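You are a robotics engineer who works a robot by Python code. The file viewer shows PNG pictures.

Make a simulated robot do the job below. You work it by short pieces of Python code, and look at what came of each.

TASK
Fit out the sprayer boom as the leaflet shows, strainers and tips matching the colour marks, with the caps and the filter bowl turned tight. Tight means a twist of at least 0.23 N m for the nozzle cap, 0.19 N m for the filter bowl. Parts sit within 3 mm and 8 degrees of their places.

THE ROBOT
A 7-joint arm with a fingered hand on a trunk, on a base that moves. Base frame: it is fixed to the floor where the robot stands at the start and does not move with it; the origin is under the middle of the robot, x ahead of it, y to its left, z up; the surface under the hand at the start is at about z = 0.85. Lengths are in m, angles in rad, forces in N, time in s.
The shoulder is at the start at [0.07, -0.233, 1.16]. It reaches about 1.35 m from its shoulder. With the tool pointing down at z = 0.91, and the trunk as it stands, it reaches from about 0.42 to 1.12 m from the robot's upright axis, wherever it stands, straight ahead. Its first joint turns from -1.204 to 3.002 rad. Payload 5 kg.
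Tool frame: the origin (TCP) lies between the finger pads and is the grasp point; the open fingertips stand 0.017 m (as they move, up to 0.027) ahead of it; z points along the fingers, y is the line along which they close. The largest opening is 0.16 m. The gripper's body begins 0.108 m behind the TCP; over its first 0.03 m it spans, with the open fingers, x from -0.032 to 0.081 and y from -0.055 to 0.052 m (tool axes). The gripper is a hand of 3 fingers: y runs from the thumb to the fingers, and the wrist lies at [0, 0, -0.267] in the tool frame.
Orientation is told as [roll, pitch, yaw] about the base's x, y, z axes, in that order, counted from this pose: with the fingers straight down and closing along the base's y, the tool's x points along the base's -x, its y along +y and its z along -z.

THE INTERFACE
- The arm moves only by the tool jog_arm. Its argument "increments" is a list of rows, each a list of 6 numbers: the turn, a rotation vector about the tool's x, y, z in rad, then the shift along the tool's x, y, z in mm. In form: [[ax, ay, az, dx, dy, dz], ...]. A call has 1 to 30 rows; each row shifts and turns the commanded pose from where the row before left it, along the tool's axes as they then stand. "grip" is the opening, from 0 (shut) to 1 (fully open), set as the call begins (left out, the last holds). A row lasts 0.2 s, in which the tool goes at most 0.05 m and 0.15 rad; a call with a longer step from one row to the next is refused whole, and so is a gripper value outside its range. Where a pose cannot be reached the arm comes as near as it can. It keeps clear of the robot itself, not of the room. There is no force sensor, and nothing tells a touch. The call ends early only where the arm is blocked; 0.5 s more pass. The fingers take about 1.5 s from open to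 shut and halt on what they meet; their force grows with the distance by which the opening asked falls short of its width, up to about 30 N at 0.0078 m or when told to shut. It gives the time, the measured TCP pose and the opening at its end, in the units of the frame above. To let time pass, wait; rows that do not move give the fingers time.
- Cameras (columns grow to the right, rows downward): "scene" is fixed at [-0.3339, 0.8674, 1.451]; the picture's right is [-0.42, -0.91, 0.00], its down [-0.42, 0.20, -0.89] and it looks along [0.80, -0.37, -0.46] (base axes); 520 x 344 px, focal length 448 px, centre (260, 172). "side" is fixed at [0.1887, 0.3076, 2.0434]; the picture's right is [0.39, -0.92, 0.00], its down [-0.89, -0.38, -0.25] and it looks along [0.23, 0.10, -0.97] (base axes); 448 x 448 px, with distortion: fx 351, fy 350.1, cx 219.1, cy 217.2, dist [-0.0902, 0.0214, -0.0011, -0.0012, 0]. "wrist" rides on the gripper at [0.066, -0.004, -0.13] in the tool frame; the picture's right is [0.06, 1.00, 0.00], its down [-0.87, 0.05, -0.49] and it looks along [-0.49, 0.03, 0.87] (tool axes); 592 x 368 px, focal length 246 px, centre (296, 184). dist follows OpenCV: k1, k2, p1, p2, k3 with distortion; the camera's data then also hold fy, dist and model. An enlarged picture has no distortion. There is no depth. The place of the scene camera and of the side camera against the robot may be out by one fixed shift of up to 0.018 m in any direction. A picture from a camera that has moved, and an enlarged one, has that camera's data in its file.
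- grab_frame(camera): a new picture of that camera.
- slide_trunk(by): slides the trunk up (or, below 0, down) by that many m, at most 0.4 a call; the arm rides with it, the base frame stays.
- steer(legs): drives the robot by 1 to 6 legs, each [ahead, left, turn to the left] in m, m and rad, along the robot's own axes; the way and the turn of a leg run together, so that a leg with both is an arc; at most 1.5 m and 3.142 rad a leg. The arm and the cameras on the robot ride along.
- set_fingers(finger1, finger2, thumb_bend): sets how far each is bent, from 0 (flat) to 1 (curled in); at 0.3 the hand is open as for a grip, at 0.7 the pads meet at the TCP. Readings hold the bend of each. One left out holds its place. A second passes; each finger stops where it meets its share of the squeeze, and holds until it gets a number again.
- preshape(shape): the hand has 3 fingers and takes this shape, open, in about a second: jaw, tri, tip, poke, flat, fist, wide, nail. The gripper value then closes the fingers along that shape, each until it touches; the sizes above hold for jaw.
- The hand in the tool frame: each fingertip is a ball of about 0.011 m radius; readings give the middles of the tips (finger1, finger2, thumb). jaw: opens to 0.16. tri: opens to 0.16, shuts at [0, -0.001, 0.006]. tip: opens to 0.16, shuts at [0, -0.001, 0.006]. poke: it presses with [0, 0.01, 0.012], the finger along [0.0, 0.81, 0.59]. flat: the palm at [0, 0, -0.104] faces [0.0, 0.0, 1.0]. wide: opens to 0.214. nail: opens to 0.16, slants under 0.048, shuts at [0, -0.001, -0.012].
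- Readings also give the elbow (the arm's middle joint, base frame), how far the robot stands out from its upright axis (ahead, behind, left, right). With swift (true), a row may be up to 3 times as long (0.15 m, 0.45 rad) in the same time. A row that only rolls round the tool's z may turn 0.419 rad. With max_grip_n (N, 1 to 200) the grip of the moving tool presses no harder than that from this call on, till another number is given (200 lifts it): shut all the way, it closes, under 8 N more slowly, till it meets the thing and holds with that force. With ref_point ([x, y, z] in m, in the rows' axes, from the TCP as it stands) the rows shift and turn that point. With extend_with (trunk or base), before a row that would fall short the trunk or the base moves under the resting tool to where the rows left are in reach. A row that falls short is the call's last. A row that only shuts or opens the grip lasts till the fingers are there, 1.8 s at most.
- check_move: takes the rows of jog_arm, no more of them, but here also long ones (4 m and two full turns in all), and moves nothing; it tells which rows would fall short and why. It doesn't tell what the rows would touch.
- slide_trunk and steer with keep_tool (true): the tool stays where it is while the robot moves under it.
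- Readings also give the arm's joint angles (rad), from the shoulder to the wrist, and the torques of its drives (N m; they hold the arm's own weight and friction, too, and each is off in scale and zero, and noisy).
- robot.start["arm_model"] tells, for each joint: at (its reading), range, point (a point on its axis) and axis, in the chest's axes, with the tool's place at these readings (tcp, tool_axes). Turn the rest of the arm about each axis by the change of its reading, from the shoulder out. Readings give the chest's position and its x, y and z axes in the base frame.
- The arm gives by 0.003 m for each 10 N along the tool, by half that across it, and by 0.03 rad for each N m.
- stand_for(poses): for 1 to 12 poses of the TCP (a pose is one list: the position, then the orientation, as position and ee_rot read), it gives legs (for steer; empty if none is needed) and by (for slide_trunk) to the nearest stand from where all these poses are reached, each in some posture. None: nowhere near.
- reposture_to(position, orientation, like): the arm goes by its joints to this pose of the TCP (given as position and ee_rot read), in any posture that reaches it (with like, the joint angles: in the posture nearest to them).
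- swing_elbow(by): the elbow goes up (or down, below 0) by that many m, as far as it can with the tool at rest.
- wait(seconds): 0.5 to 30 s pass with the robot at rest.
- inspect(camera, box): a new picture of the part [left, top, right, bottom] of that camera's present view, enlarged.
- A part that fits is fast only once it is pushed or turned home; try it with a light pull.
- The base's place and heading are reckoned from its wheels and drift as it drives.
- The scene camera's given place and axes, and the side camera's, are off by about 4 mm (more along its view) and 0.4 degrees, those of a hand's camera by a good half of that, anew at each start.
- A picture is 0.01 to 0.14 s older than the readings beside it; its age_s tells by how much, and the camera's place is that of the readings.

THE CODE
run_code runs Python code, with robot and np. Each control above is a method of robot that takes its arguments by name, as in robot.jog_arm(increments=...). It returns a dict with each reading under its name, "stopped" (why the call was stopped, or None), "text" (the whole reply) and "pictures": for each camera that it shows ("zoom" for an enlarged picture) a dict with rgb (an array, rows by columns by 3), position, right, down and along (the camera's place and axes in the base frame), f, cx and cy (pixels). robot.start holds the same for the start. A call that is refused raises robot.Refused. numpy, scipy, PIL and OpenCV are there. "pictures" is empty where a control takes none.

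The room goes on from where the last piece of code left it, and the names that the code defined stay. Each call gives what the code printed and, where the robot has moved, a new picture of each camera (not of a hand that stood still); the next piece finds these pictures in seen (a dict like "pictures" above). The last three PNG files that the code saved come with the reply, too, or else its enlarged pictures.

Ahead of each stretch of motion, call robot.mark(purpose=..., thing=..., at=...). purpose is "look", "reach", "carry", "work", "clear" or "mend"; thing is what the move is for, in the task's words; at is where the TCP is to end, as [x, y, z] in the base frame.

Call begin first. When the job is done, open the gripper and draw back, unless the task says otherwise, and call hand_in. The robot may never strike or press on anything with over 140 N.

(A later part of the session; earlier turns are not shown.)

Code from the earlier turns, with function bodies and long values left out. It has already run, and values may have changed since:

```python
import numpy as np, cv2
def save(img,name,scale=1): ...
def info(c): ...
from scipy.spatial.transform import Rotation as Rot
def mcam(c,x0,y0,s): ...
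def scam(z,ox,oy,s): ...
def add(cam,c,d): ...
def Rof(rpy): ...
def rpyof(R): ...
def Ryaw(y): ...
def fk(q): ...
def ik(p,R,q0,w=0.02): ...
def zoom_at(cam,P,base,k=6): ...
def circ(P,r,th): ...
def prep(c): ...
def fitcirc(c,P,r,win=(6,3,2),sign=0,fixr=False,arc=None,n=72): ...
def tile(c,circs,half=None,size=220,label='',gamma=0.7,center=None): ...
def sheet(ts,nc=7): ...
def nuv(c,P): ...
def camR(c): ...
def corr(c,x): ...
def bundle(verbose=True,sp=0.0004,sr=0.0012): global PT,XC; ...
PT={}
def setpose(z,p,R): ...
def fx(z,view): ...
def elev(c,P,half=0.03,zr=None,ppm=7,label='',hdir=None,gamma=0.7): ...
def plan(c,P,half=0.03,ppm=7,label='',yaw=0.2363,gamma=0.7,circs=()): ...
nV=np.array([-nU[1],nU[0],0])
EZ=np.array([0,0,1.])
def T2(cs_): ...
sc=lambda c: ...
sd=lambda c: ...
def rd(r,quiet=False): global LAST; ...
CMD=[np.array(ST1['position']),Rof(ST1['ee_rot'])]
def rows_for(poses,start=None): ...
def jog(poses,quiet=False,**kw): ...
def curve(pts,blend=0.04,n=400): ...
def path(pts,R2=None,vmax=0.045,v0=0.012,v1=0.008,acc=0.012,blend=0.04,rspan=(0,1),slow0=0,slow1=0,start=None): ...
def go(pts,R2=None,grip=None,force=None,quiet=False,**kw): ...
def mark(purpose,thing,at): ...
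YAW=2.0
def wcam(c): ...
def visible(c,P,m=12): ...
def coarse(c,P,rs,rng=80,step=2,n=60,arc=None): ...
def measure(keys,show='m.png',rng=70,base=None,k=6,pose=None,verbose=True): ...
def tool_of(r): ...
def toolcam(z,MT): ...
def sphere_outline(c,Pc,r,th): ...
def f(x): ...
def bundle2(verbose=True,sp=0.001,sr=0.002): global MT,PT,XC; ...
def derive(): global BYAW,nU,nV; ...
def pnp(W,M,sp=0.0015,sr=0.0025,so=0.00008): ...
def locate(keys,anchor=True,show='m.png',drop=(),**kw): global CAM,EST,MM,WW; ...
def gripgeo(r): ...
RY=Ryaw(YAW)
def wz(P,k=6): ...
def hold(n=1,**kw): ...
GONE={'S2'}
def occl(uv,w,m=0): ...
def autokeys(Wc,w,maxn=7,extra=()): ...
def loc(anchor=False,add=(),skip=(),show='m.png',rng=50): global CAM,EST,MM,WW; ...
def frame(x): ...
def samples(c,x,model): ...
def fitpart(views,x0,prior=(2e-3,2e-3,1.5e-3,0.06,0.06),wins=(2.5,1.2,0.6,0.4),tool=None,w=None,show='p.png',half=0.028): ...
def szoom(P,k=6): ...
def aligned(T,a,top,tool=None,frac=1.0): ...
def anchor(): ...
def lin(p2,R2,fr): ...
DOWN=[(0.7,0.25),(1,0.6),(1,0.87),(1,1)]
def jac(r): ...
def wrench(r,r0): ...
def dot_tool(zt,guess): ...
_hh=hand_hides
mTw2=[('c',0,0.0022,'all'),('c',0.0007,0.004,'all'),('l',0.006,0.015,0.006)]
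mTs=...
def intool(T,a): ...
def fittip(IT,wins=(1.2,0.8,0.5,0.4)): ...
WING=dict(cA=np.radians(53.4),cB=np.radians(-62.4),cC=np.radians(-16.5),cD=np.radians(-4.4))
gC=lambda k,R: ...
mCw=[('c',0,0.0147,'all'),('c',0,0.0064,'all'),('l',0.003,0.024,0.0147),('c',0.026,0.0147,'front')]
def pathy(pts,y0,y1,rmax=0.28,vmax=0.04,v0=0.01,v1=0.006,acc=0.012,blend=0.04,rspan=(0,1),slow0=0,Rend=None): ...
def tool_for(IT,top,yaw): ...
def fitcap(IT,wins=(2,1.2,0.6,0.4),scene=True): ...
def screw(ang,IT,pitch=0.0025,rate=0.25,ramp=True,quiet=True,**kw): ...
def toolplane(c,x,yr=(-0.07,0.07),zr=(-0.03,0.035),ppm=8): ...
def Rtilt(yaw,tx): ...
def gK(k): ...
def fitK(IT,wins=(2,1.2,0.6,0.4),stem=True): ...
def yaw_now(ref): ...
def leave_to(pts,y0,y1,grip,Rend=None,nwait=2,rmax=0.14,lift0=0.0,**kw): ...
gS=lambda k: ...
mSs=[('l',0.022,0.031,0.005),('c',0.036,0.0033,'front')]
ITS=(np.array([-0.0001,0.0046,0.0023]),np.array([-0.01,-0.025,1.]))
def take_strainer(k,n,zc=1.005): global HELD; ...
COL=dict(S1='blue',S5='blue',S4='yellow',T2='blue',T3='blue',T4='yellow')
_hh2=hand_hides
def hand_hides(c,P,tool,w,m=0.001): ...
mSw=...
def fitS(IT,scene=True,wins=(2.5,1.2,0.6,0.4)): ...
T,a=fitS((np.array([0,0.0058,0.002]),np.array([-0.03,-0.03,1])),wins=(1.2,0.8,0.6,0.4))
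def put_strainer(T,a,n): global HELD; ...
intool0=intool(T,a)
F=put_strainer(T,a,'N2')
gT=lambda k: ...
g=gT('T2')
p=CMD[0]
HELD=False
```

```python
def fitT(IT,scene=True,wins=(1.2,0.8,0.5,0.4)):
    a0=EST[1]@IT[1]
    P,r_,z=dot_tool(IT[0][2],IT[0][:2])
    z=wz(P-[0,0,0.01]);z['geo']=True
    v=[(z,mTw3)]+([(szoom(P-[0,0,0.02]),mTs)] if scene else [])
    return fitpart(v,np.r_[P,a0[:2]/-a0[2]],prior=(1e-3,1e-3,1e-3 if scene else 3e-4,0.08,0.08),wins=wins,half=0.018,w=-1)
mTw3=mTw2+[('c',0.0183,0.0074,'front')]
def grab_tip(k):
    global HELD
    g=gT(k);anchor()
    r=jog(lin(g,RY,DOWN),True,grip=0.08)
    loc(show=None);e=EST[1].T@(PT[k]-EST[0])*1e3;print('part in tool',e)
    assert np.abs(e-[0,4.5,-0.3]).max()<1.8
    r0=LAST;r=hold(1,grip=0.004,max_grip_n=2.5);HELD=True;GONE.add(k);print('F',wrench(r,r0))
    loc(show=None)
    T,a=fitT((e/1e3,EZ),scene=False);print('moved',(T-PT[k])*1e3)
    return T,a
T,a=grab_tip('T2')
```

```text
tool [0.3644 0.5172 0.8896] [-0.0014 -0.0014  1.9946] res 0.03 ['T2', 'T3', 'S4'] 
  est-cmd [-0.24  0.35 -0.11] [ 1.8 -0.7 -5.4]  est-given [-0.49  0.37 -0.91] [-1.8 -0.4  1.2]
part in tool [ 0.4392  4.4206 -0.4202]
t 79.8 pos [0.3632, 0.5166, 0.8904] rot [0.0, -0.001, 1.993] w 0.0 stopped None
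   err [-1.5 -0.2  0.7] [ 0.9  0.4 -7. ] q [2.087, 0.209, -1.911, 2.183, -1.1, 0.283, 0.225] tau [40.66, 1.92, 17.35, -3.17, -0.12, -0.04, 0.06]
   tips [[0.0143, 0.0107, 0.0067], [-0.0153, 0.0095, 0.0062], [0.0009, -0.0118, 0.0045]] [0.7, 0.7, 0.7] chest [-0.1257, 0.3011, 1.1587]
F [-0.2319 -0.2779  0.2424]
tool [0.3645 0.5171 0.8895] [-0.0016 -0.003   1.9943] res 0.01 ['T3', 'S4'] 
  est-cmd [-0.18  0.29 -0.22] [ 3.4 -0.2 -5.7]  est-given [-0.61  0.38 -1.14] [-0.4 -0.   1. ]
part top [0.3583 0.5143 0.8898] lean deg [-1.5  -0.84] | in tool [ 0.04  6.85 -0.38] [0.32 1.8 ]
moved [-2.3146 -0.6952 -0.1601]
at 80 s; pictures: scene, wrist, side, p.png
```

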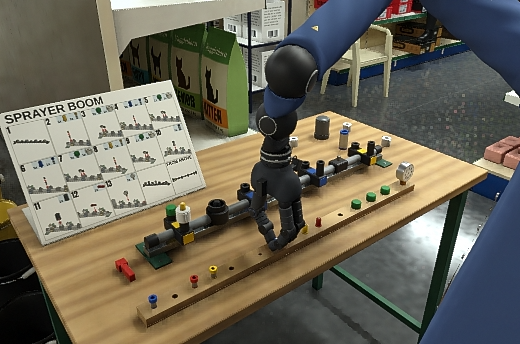

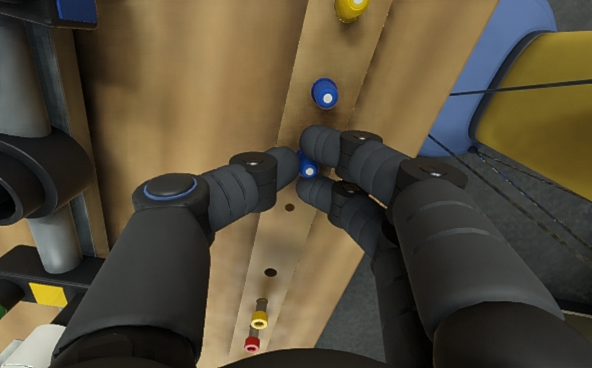

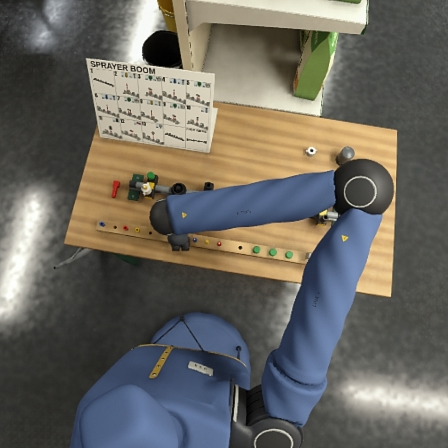

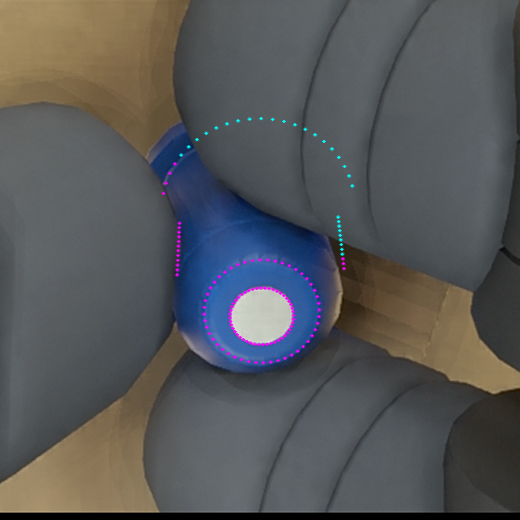

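```python
def carry_tip(k,n,IT,h=0.034):
    q='Q'+n[1];PT[q]=PT[n]+[0,0,0.008]
    anchor()
    t,Rt=tool_for(IT,PT[q]+[0,0,h],YAW)
    mark('carry',COL[k]+' tip',t);p=CMD[0]
    poses=pathy([np.r_[p[:2],0.995],np.r_[t[:2],t[2]+0.02],t],YAW,YAW,v0=0.003,slow0=0.004,blend=[0.08,0.04],vmax=0.045,Rend=Rt,rspan=(0.2,0.7))
    r=jog(poses)
    loc();T,a=fitT(IT);print('pin end-Q',(T+a*0.0268-PT[q])*1e3)
    save(elev(szoom(PT[q]),PT[q],half=0.025,zr=(0.93,0.98),ppm=12),'b.png')
    return T,a
T,a=carry_tip('T2','N2',(np.array([0,0.0068,-0.0004]),np.array([0,-0.05,1.])),h=0.04)
```

```text
t 82.2 pos [0.5087, 0.4914, 0.9852] rot [0.057, 0.003, 2.002] w 0.0 stopped None
   err [-0.1 -0.8 -0.8] [-5.6  5.1  2. ] q [2.197, 0.3, -1.993, 1.906, -1.18, 0.543, -0.169] tau [44.8, 0.79, 18.43, -6.18, -0.05, 0.05, 0.09]
   tips [[0.0148, 0.0091, 0.0065], [-0.0149, 0.0077, 0.0063], [0.0006, -0.0095, 0.0044]] [0.71, 0.71, 0.7] chest [-0.1239, 0.3013, 1.1604]
outlier b1 7.33
tool [0.5093 0.4935 0.9858] [0.0574 0.0006 2.0032] res 0.16 ['V2', 'T4', 'T5', 'S4', 'S3', 'S1'] 
  est-cmd [ 0.55  1.29 -0.2 ] [-3.6  6.4  3.2]  est-given [0.75 0.2  0.43] [1.2 0.9 0.5]
part top [0.5025 0.4898 0.9873] lean deg [1.3  2.29] | in tool [ 0.47  7.81 -1.03] [-1.56 -5.41]
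pin end-Q [ 0.4891  1.5011 13.7635]
at 82 s; pictures: scene, wrist, side, m.png, p.png, b.png
```

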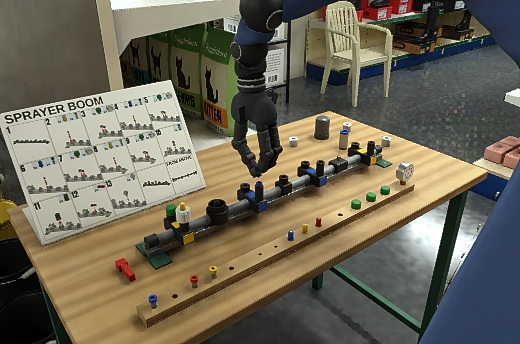

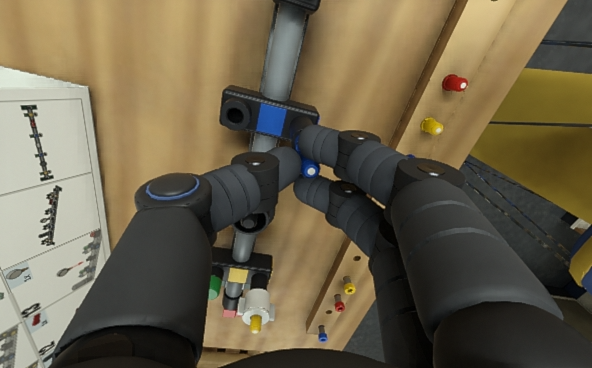

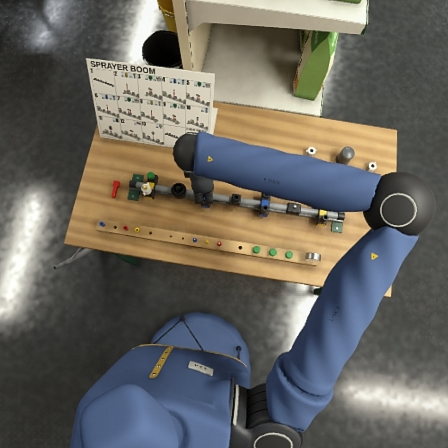

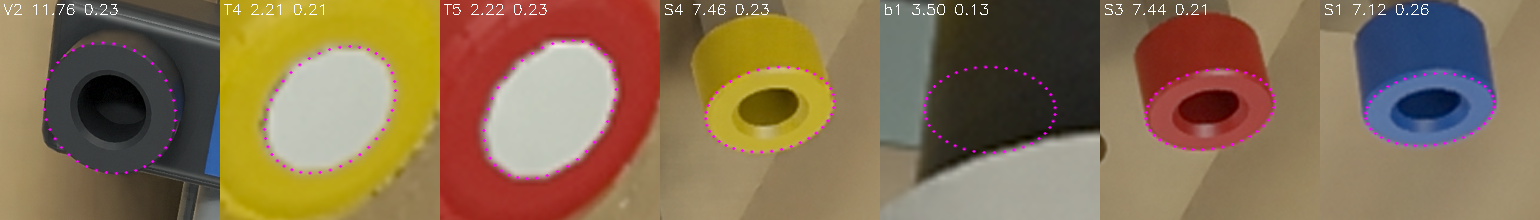

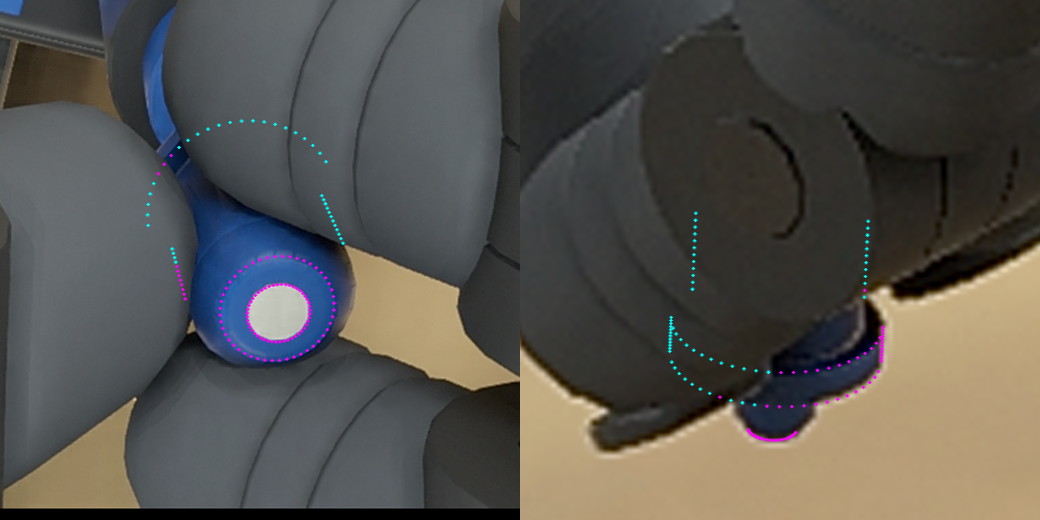

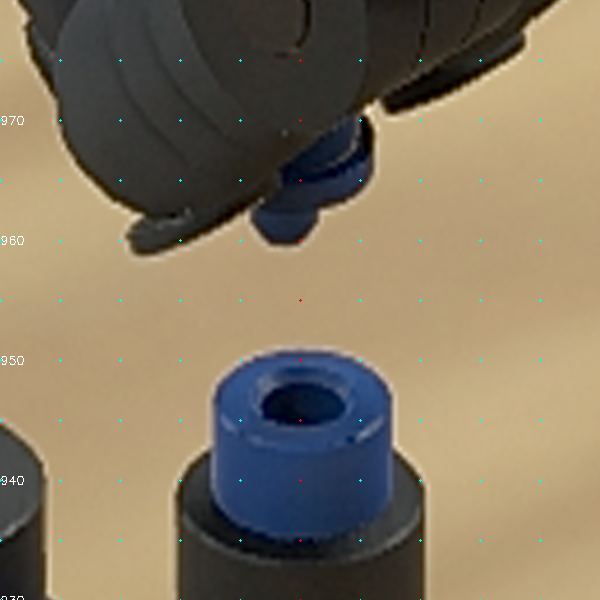

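```python
anchor()
IT=(np.array([0,0.0275,-0.001]),np.array([-0.015,0.0,1.]))
t,Rt=tool_for(IT,PT['Q2']+[0,0,0.033],YAW)
mark('mend','blue tip',t)
r=jog(lin(t,Rt,[(0.25,0.2),(0.6,0.5),(0.9,0.85),(1,1)]),grip=0,max_grip_n=8)
loc(show=None)
T,a=fitT((np.array([0,0.011,-0.001]),np.array([0,-0.04,1])));print(LAST['fingertips'])
```

```text
t 83.5 pos [0.5268, 0.4985, 0.9812] rot [-0.005, 0.016, 2.002] w 0.0 stopped None
   err [-0.9 -2.3  2.4] [ 1.2 -5.   2.1] q [2.194, 0.291, -2.004, 1.899, -1.173, 0.475, -0.168] tau [43.96, 0.86, 17.87, -6.0, -0.07, -0.14, 0.03]
   tips [[0.0147, 0.0062, 0.0049], [-0.015, 0.006, 0.0045], [0.0, -0.0063, 0.003]] [0.72, 0.72, 0.7] chest [-0.1241, 0.3012, 1.1603]
outlier b1 13.85
tool [0.5273 0.5001 0.9801] [-0.0066  0.0144  2.0025] res 0.1 ['V2', 'T4', 'T5', 'S4', 'S3'] 
  est-cmd [-0.34 -0.74  1.34] [ 3.3 -5.7  2.6]  est-given [1.39 0.33 1.15] [ 1.8 -0.6  0.2]
part top [0.5173 0.4951 0.982 ] lean deg [4.31 2.05] | in tool [ 0.41 11.21 -2.01] [-0.88 -4.38]
[[0.0147, 0.0062, 0.0049], [-0.015, 0.006, 0.0045], [0.0, -0.0063, 0.003]]
at 83 s; pictures: scene, wrist, side, p.png
```

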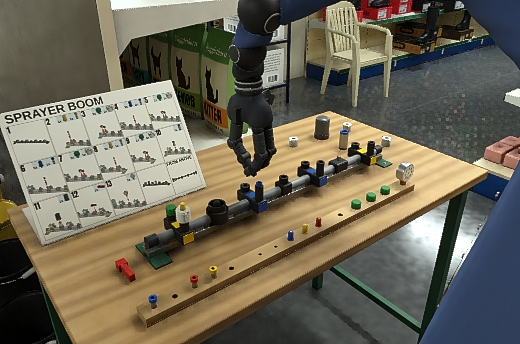

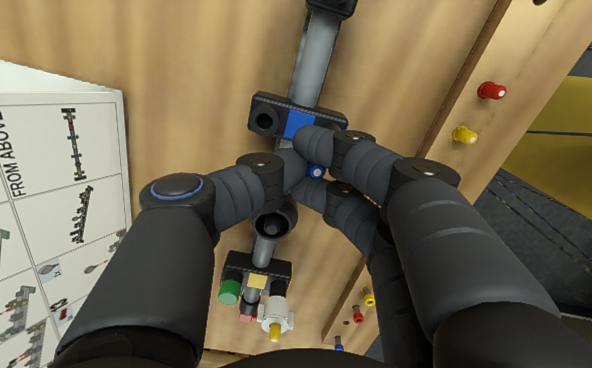

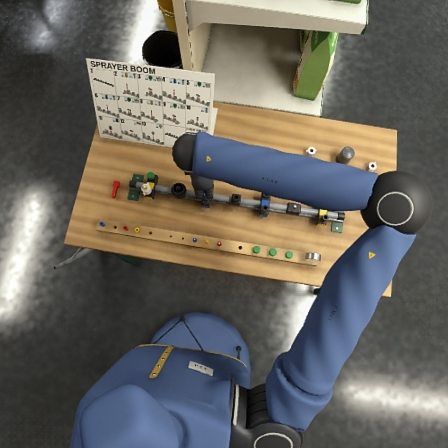

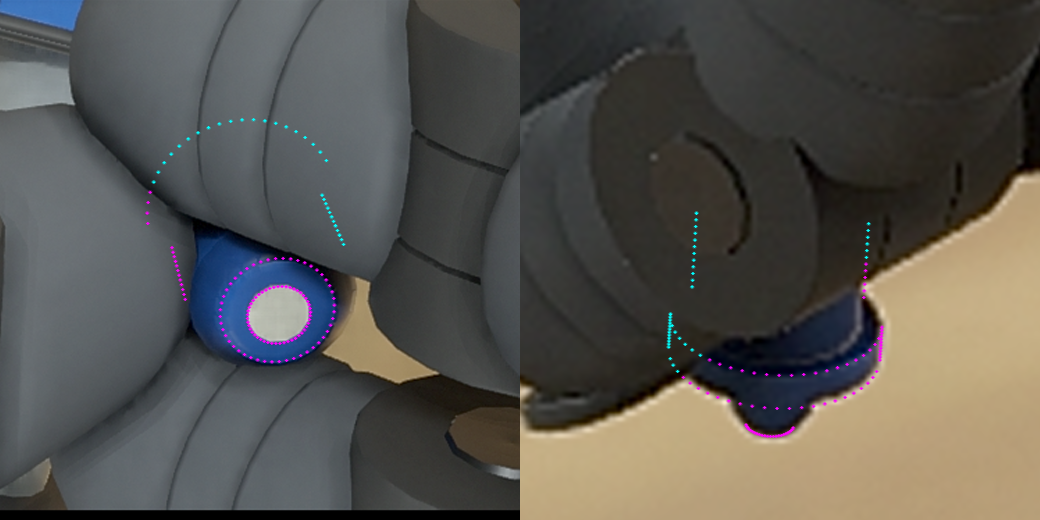

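```python
r=rd(robot.set_fingers(finger1=0.635,finger2=0.635,thumb_bend=0.65))
loc(show=None,skip=['b1'])
T,a=fitT((np.array([0,0.0275,-0.001]),np.array([-0.01,0.0,1])));print('pin end-Q',(T+a*0.0268-PT['Q2'])*1e3)
zs=szoom(PT['Q2']);P,rr,e=fitcirc(zs,PT['Q2'],0.00745,win=(3,2));print('strainer top in scene',(P-PT['Q2'])*1e3,rr)
```

```text
t 84.7 pos [0.5266, 0.4986, 0.9809] rot [-0.005, 0.016, 2.002] w 0.0228 stopped None
   err [-1.1 -2.2  2.1] [ 1.2 -5.   2.1] q [2.194, 0.291, -2.004, 1.901, -1.173, 0.475, -0.168] tau [44.97, 0.72, 17.75, -6.55, -0.16, -0.05, 0.03]
   tips [[0.0145, 0.013, 0.0046], [-0.0148, 0.0136, 0.005], [0.0007, -0.0206, 0.0053]] [0.69, 0.69, 0.65] chest [-0.1241, 0.3012, 1.1603]
tool [0.5271 0.5002 0.9796] [-0.0062  0.0141  2.0026] res 0.05 ['V2', 'T4', 'T5', 'S4', 'S3'] 
  est-cmd [-0.56 -0.6   0.85] [ 3.4 -5.2  2.7]  est-given [1.37 0.36 1.05] [ 1.9 -0.2  0.2]
part top [0.5105 0.4921 0.9816] lean deg [5.16 2.02] | in tool [ 0.47 18.44 -2.07] [-0.48 -5.15]
pin end-Q [10.2769  3.6543  8.133 ]
strainer top in scene [-0.2503 -0.1147  0.    ] 0.007390939558179858
at 85 s; pictures: scene, wrist, side, p.png
```

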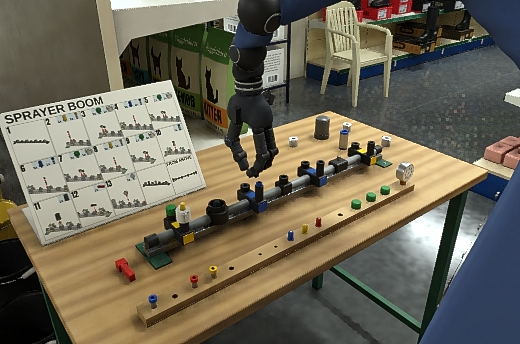

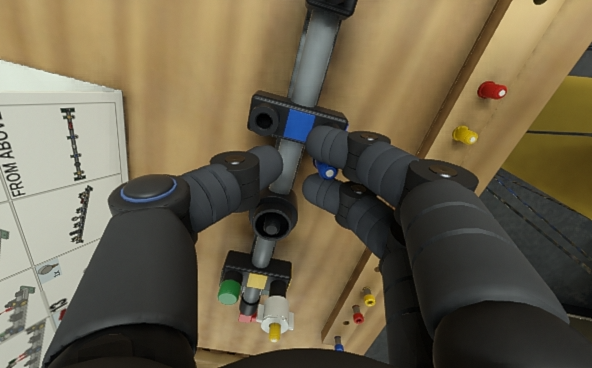

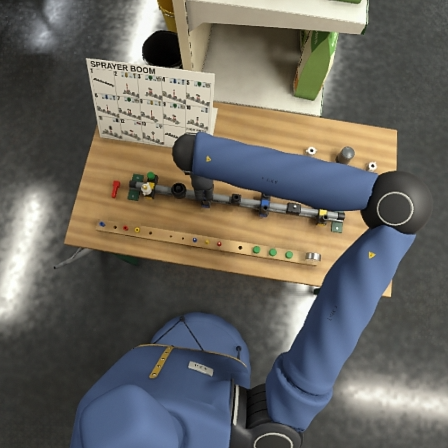

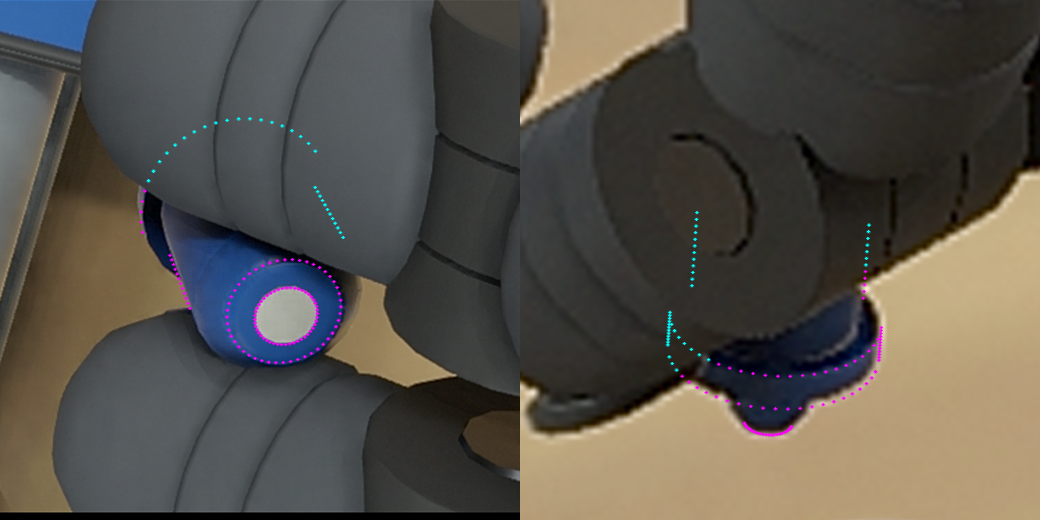

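```python
r=rd(robot.set_fingers(finger1=0.635,finger2=0.635))
loc(show=None,skip=['b1'])
yy=np.mean([r['fingertips'][0][1],r['fingertips'][1][1]])+0.005
T,a=fitT((np.array([0,yy,-0.001]),np.array([-0.01,-0.03,1])));print('pin end-Q',(T+a*0.0268-PT['Q2'])*1e3)
```

```text
t 85.6 pos [0.5266, 0.4986, 0.9808] rot [-0.005, 0.016, 2.002] w 0.0311 stopped None
   err [-1.1 -2.2  2. ] [ 1.2 -5.   2.1] q [2.194, 0.291, -2.004, 1.901, -1.173, 0.475, -0.168] tau [45.03, 0.58, 17.88, -6.32, -0.22, -0.03, 0.05]
   tips [[0.0147, 0.0202, 0.0046], [-0.0153, 0.0229, 0.0048], [0.0002, -0.0217, 0.0052]] [0.65, 0.65, 0.65] chest [-0.1241, 0.3012, 1.1603]
tool [0.5271 0.5003 0.9797] [-0.0064  0.0143  2.0028] res 0.06 ['V2', 'T4', 'T5', 'S4', 'S3'] 
  est-cmd [-0.58 -0.55  0.9 ] [ 3.3 -5.5  2.9]  est-given [1.35 0.4  1.1 ] [ 1.7 -0.4  0.4]
part top [0.5029 0.4893 0.9811] lean deg [3.68 3.65] | in tool [-0.17 26.58 -1.56] [-2.58 -4.49]
pin end-Q [1.931  1.6161 7.5958]
at 86 s; pictures: scene, wrist, side, p.png
```

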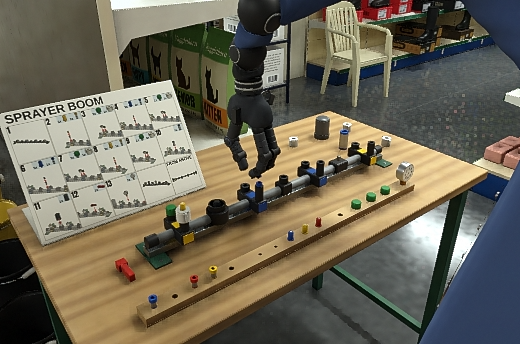

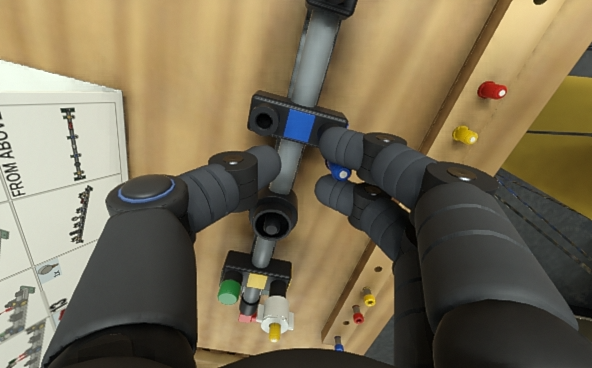

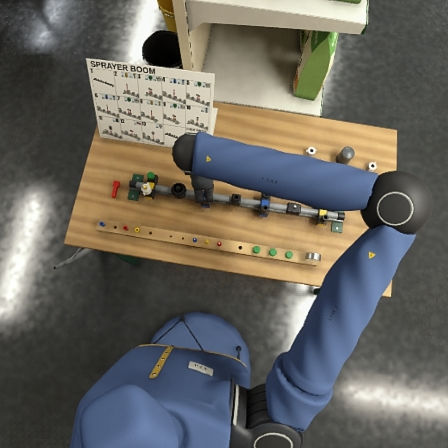

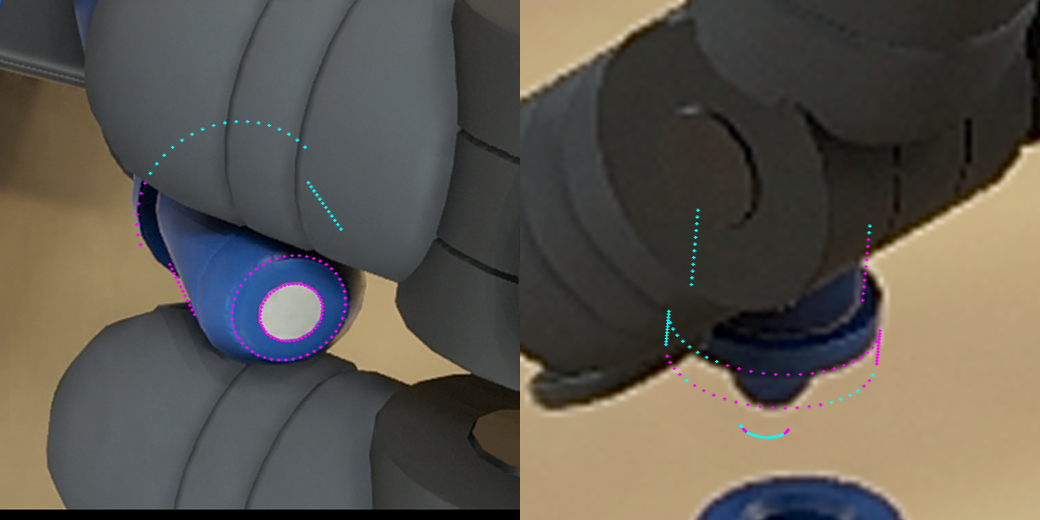

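```python
T,a=fitT((np.array([0,0.0265,-0.0033]),np.array([-0.02,-0.07,1])));print('pin end-Q',(T+a*0.0268-PT['Q2'])*1e3)
```

```text
part top [0.5036 0.4887 0.9829] lean deg [4.16 3.59] | in tool [ 0.71 26.15 -3.35] [-2.33 -4.89]
pin end-Q [2.8852 0.9953 9.4124]
at 86 s; pictures: p.png
```

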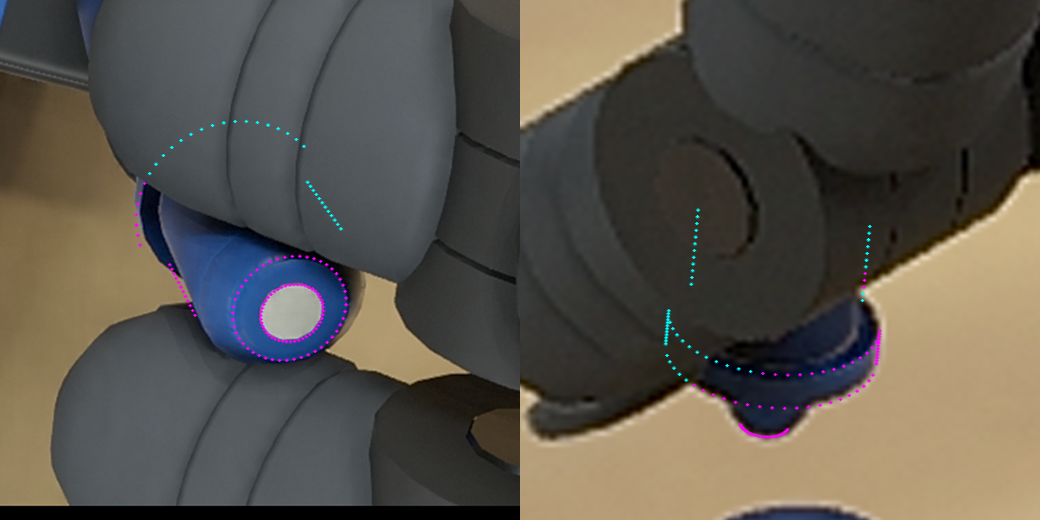

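```python
IT=intool(T,a);anchor()
p1,R1=aligned(T,a,PT['Q2']+[0,0,0.021+0.0078],frac=0.75)
a1=R1@IT[1];p1=p1-a1*[1,1,0]*0.024
mark('carry','blue tip',p1-[0,0,0.0078])
r=jog(lin(p1,R1,[(0.5,0.3),(0.9,0.75),(1,1)]))
loc(show=None,skip=['b1']);T,a=fitT(IT);print('pin end-Q',(T+a*0.0268-PT['Q2'])*1e3)
```

```text
t 86.7 pos [0.5248, 0.4996, 0.9706] rot [0.063, 0.039, 2.005] w 0.0319 stopped None
   err [-0.7 -0.8  0. ] [-4.7 -1.6  0.5] q [2.178, 0.258, -2.019, 1.854, -1.201, 0.536, -0.201] tau [45.18, 1.24, 17.13, -6.4, -0.43, 0.13, 0.03]
   tips [[0.0149, 0.0221, 0.005], [-0.0153, 0.0229, 0.0048], [0.0002, -0.0217, 0.0052]] [0.65, 0.65, 0.65] chest [-0.1241, 0.3014, 1.1604]
tool [0.5258 0.5006 0.9707] [0.0626 0.0369 2.0044] res 0.07 ['V2', 'T4', 'T5', 'S4', 'S3'] 
  est-cmd [0.3  0.24 0.14] [-2.7 -1.1 -0.1]  est-given [ 0.79  0.17 -1.49] [0.5 0.6 0.6]
part top [0.5017 0.489  0.9753] lean deg [-0.43 -1.5 ] | in tool [ 0.57 26.94 -2.9 ] [-0.93 -2.56]
pin end-Q [-1.1416 -1.0636  1.7551]
at 87 s; pictures: scene, wrist, side, p.png
```

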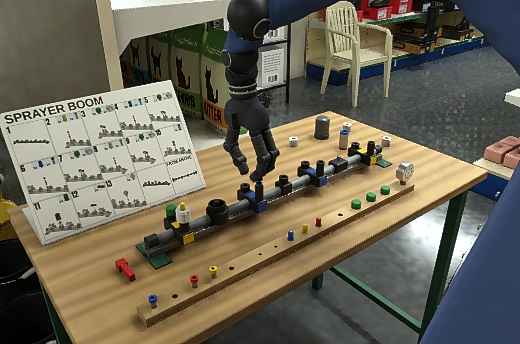

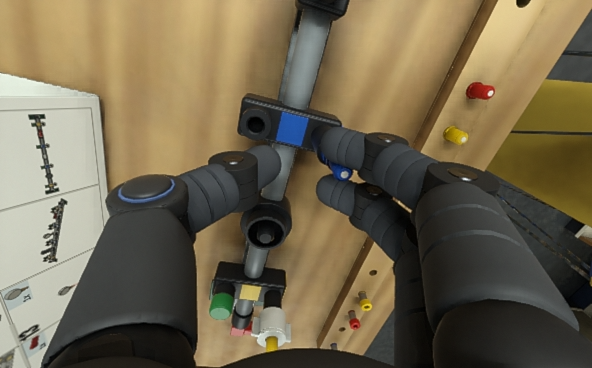

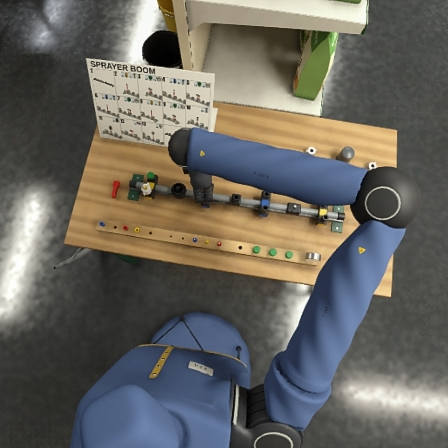

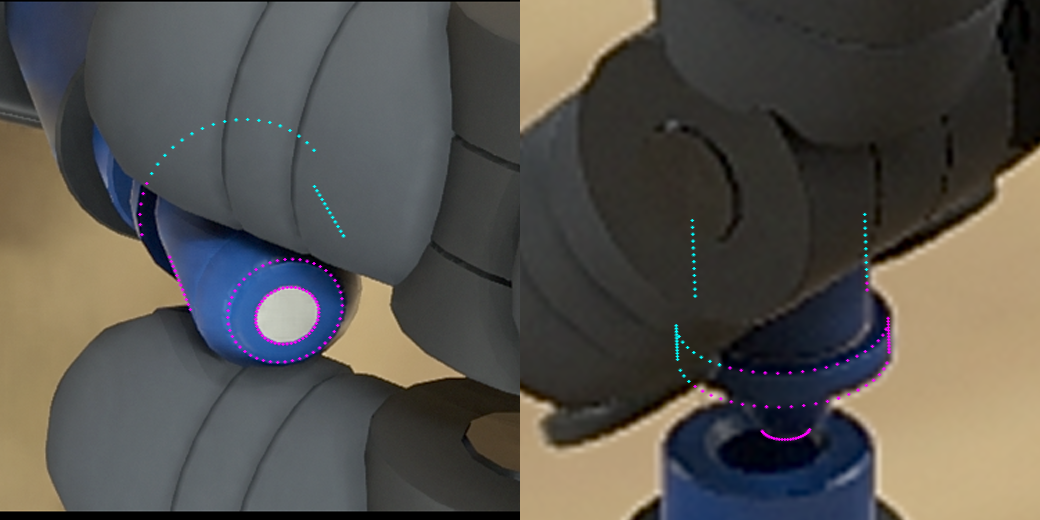

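```python
IT=intool(T,a);anchor();PT['Q2']=PT['Q2']+[-0.0002,-0.0001,0]
d=PT['Q2']-(T+0.023*a);d[2]=(PT['Q2']-(T+0.021*a))[2]-0.0003
r0=LAST
r=jog(lin(CMD[0]+d,CMD[1],[(1.2,0.15),(1.1,0.55),(1,0.88),(1,1)]))
print('F',wrench(r,r0))
loc(show=None,skip=['b1']);T,a=fitT(IT);fq=(T+0.021*a-PT['Q2'])*1e3;print('flange-Q',fq)
```

```text
t 87.5 pos [0.5264, 0.5011, 0.9641] rot [0.063, 0.041, 2.005] w 0.0319 stopped None
   err [-0.3 -0.4  1.2] [-3.9 -1.3  0.6] q [2.169, 0.257, -2.021, 1.852, -1.197, 0.527, -0.201] tau [46.26, 1.52, 17.72, -6.04, -0.22, -0.02, 0.09]
   tips [[0.0149, 0.0221, 0.005], [-0.0153, 0.0229, 0.0048], [0.0002, -0.0217, 0.0052]] [0.65, 0.65, 0.65] chest [-0.124, 0.3014, 1.1603]
F [0.54   0.4405 0.5543]
tool [0.5268 0.5016 0.964 ] [0.0627 0.0378 2.0045] res 0.07 ['V2', 'T4', 'T5', 'S4', 'S3'] 
  est-cmd [0.08 0.14 1.1 ] [-0.9 -0.2  0.2]  est-given [ 0.17 -0.2  -0.93] [ 0.9 -1.2 -0.7]
part top [0.5027 0.49   0.9686] lean deg [ 0.22 -1.22] | in tool [ 0.6  26.94 -2.98] [-0.96 -3.28]
flange-Q [0.3563 0.2711 0.8805]
at 88 s; pictures: scene, wrist, side, p.png
```

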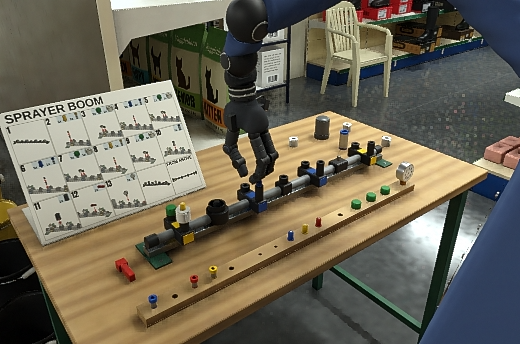

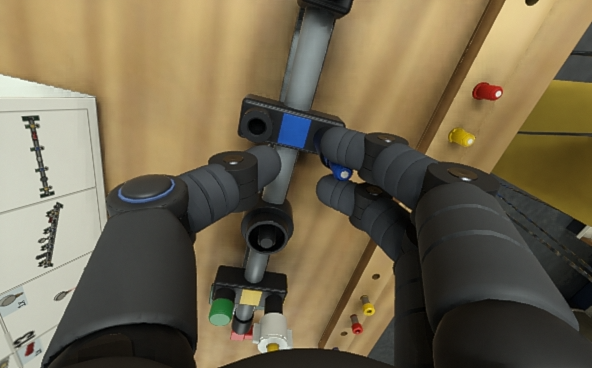

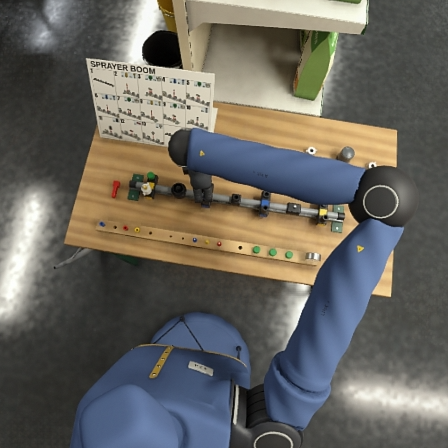

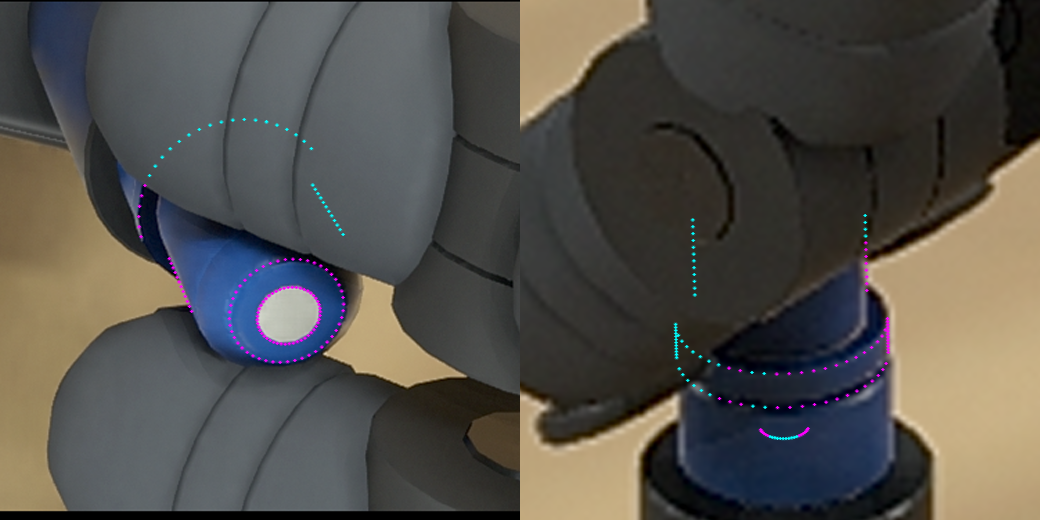

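```python
mark('mend','blue tip',EST[0])
r=rd(robot.set_fingers(finger1=0.57,finger2=0.70))
loc(show=None,skip=['b1'])
save(wz(PT['Q2']+[0,0,0.012],5)['rgb'],'a.png',1.2)
save(elev(szoom(PT['Q2']),PT['Q2'],half=0.025,zr=(0.935,0.975),ppm=12),'b.png')
```

```text
t 88.8 pos [0.5263, 0.5011, 0.9643] rot [0.061, 0.041, 2.004] w 0.0438 stopped None
   err [-0.4 -0.4  1.4] [-3.1 -3.1 -0.3] q [2.169, 0.257, -2.021, 1.852, -1.197, 0.527, -0.201] tau [45.5, 1.53, 17.48, -6.13, -0.3, 0.06, 0.11]
   tips [[0.0145, 0.0357, 0.0049], [-0.0146, 0.0177, 0.0063], [0.0002, -0.0217, 0.0052]] [0.58, 0.67, 0.65] chest [-0.124, 0.3014, 1.1603]
tool [0.5268 0.5018 0.9642] [0.0634 0.0379 2.0051] res 0.04 ['T4', 'T5', 'S4', 'S3'] 
  est-cmd [0.16 0.29 1.3 ] [-1.3  0.4  0.7]  est-given [ 0.35 -0.   -0.95] [ 0.1 -0.6 -0.2]
at 89 s; pictures: scene, wrist, side, a.png, b.png
```

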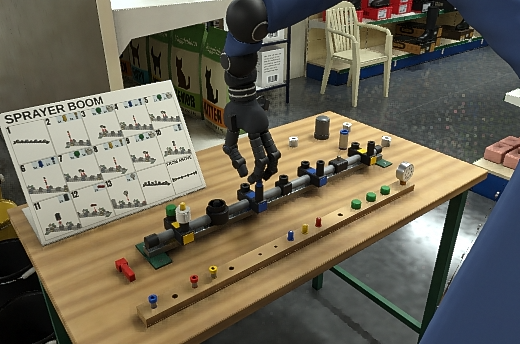

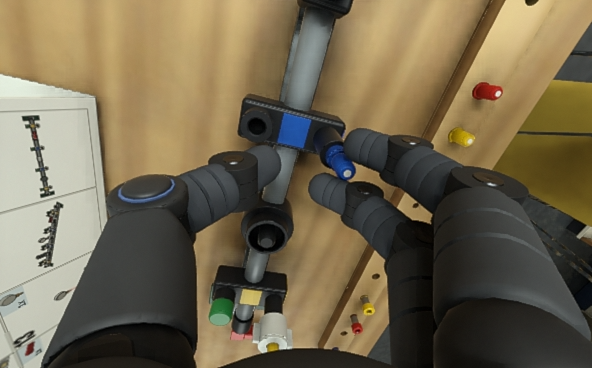

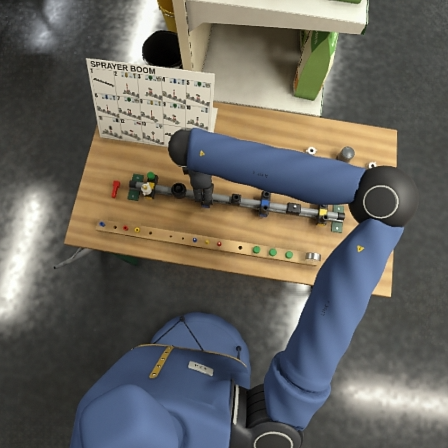

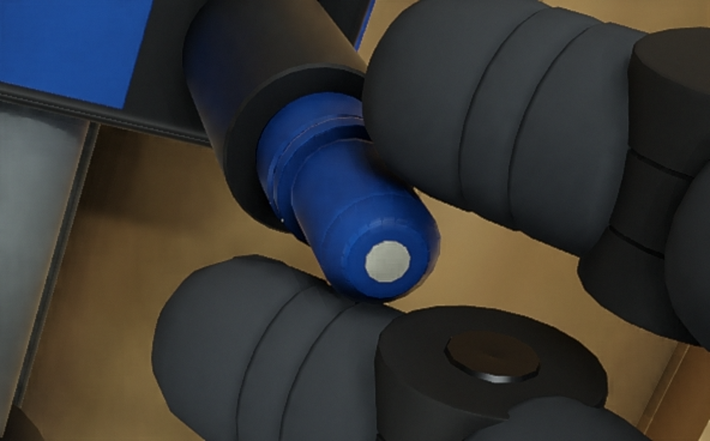

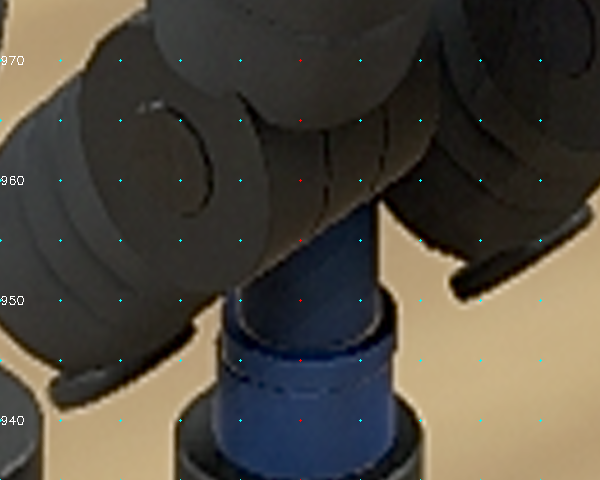

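```python
anchor();p,R=CMD[0].copy(),CMD[1].copy()
mark('clear','blue tip',p+[0,0,0.034])
r=jog([(p+[0,0,0.005],R),(p+[0,0,0.016],R),(p+[0,0,0.034]-nV*0.004,Rot.from_matrix([R,RY]).mean().as_matrix())],True)
HELD=False
yb=WING['cB']+np.pi;Rc=Ryaw(yb)
gC=lambda k,R:PT[k]+[0,0,-0.0028]-R@[0,0.003,0]
g=gC('cB',Rc);mark('reach','nozzle cap',g)
r=leave_to([np.r_[g[:2],1.0],g+[0,0,0.03]],YAW,yb,0.25,nwait=0,blend=0.08,vmax=0.048,v0=0.02)
loc(add=['cB'])
save(elev(szoom(PT['Q2']),PT['Q2'],half=0.025,zr=(0.935,0.975),ppm=10),'b.png')
```

```text
t 93.7 pos [0.8397, 0.2153, 0.901] rot [-0.002, 0.0, 2.044] w 0.0405 stopped None
   err [-2.1 -1.8 -1. ] [ 0.9 -1.8 -8.5] q [2.058, 0.55, -2.279, 1.37, -1.22, 0.48, -1.019] tau [52.91, -8.6, 17.64, -6.15, -0.16, -0.01, 0.03]
   tips [[0.0151, 0.0308, 0.0058], [-0.0152, 0.0307, 0.0068], [-0.0001, -0.0319, 0.005]] [0.6, 0.6, 0.6] chest [-0.1245, 0.2994, 1.1586]
tool [0.8404 0.2157 0.9011] [-0.0027  0.0005  2.0427] res 0.0 ['cB'] 
  est-cmd [-1.35 -1.42 -0.84] [ 0.8 -2.7 -9.8]  est-given [0.68 1.28 0.31] [ 0.5 -0.2 -0.2]
at 94 s; pictures: scene, wrist, side, m.png, b.png
```

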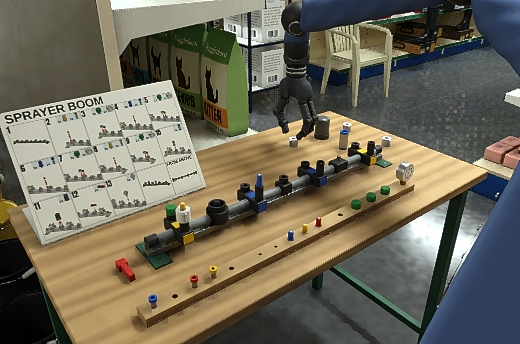

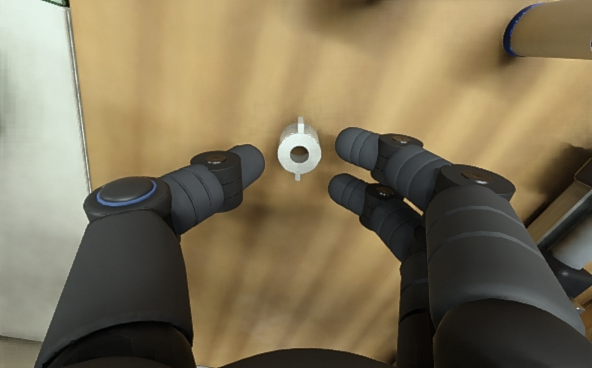

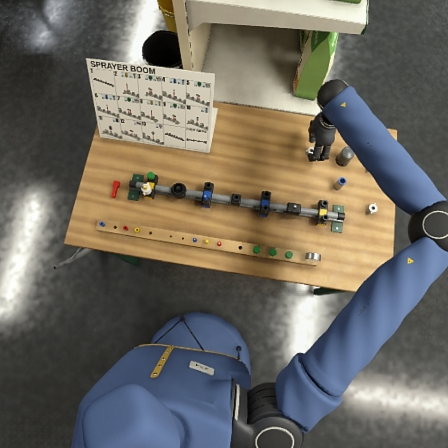

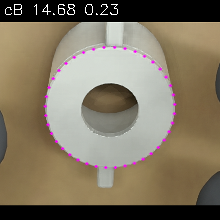

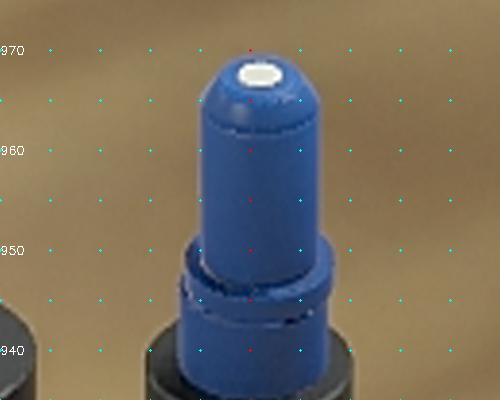

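```python
ITC=(np.array([-0.0004,0.0036,-0.0043]),np.array([0,-0.025,1.]))
def take_cap(k,n,y0,Y0,zc=1.025,via=None,rmax=0.14):
    global HELD
    R=Ryaw(y0);g=gC(k,R);anchor()
    r=jog(lin(g,R,DOWN),True)
    loc(add=[k],show=None);e=EST[1].T@(PT[k]-EST[0])*1e3;print('part in tool',e)
    assert np.abs(e-[0,3,-2.8]).max()<2.5
    r0=LAST;r=hold(1,grip=0,max_grip_n=30);HELD=True;GONE.add(k)
    assert 0.016<r['width']<0.022
    T,a=fitpart([(wz(PT[k]-[0,0,0.008],5),mCw)],np.r_[PT[k]+[0,0,0.0015],0,0],prior=(2e-3,2e-3,0.7e-3,0.04,0.04),half=0.028,show=None)
    IT=intool(T,a);IT=((IT[0]+ITC[0])/2,(IT[1]+ITC[1])/2)
    t,Rt=tool_for(IT,PT[n]+[0,0,0.061],Y0);p=CMD[0]
    mark('carry','nozzle cap',t)
    r=leave_to([np.r_[p[:2],zc],np.r_[t[:2],zc+0.005],t],y0,Y0,None,nwait=0,blend=[0.09,0.03],rspan=(0.15,0.9),Rend=Rt,vmax=0.048,rmax=rmax)
    loc(skip=['b1']);T,a=fitcap(IT);print('bottom-N',(T+0.026*a-PT[n])*1e3)
    return T,a
YC=BYAW+np.pi+0.035
T,a=take_cap('cB','N2',yb,YC)
```

```text
tool [0.8431 0.2174 0.8731] [ 0.0027 -0.0035  2.0592] res 0.0 ['cB'] 
  est-cmd [1.39 0.36 1.07] [1.9 4.  6.7]  est-given [1.25 0.94 0.02] [ 0.3 -0.4 -0.2]
part in tool [-0.3627  4.3994 -1.714 ]
t 96.1 pos [0.8411, 0.2148, 0.8733] rot [-0.001, -0.001, 2.06] w 0.0193 stopped None
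   err [-0.7 -2.3  1.3] [ 1.4 -0.4  7.5] q [2.023, 0.55, -2.279, 1.363, -1.194, 0.461, -1.03] tau [53.91, -8.26, 17.77, -5.76, -0.09, -0.1, 0.08]
   tips [[0.0143, 0.0186, 0.0067], [-0.0154, 0.0176, 0.0057], [-0.0009, -0.0218, 0.0041]] [0.66, 0.66, 0.65] chest [-0.1244, 0.2995, 1.1586]
part top [0.8415 0.2159 0.8758] lean deg [-0.14  0.42] | in tool [ 0.56  2.21 -2.76] [-0.23 -0.23]
t 100.0 pos [0.4991, 0.4877, 0.9976] rot [0.012, -0.004, -2.867] w 0.0196 stopped None
   err [-2.7 -4.4  1.4] [0.8 6.5 3.4] q [2.26, 0.297, -2.026, 1.958, -1.122, 0.522, -1.529] tau [42.31, 1.08, 17.18, -6.94, -0.1, -0.11, 0.03]
   tips [[0.0143, 0.0186, 0.0067], [-0.0154, 0.0176, 0.0057], [0.0001, -0.0206, 0.003]] [0.66, 0.66, 0.65] chest [-0.1261, 0.3025, 1.1604]
tool [0.5012 0.4902 0.9985] [ 0.0105 -0.0068 -2.8661] res 0.15 ['V2', 'G', 'T3', 'T4', 'T5', 'N3', 'V3'] 
  est-cmd [-0.63 -1.92  2.34] [1.5 9.5 4.3]  est-given [ 0.59  0.83 -0.05] [ 1.4  4.  -1.1]
part top [0.5025 0.4876 1.0016] lean deg [ 0.66 -0.27] | in tool [ 0.56  2.87 -3.03] [ 0.95 -0.17]
bottom-N [ 0.1689 -1.8814 36.8286]
at 100 s; pictures: scene, wrist, side, m.png, p.png
```

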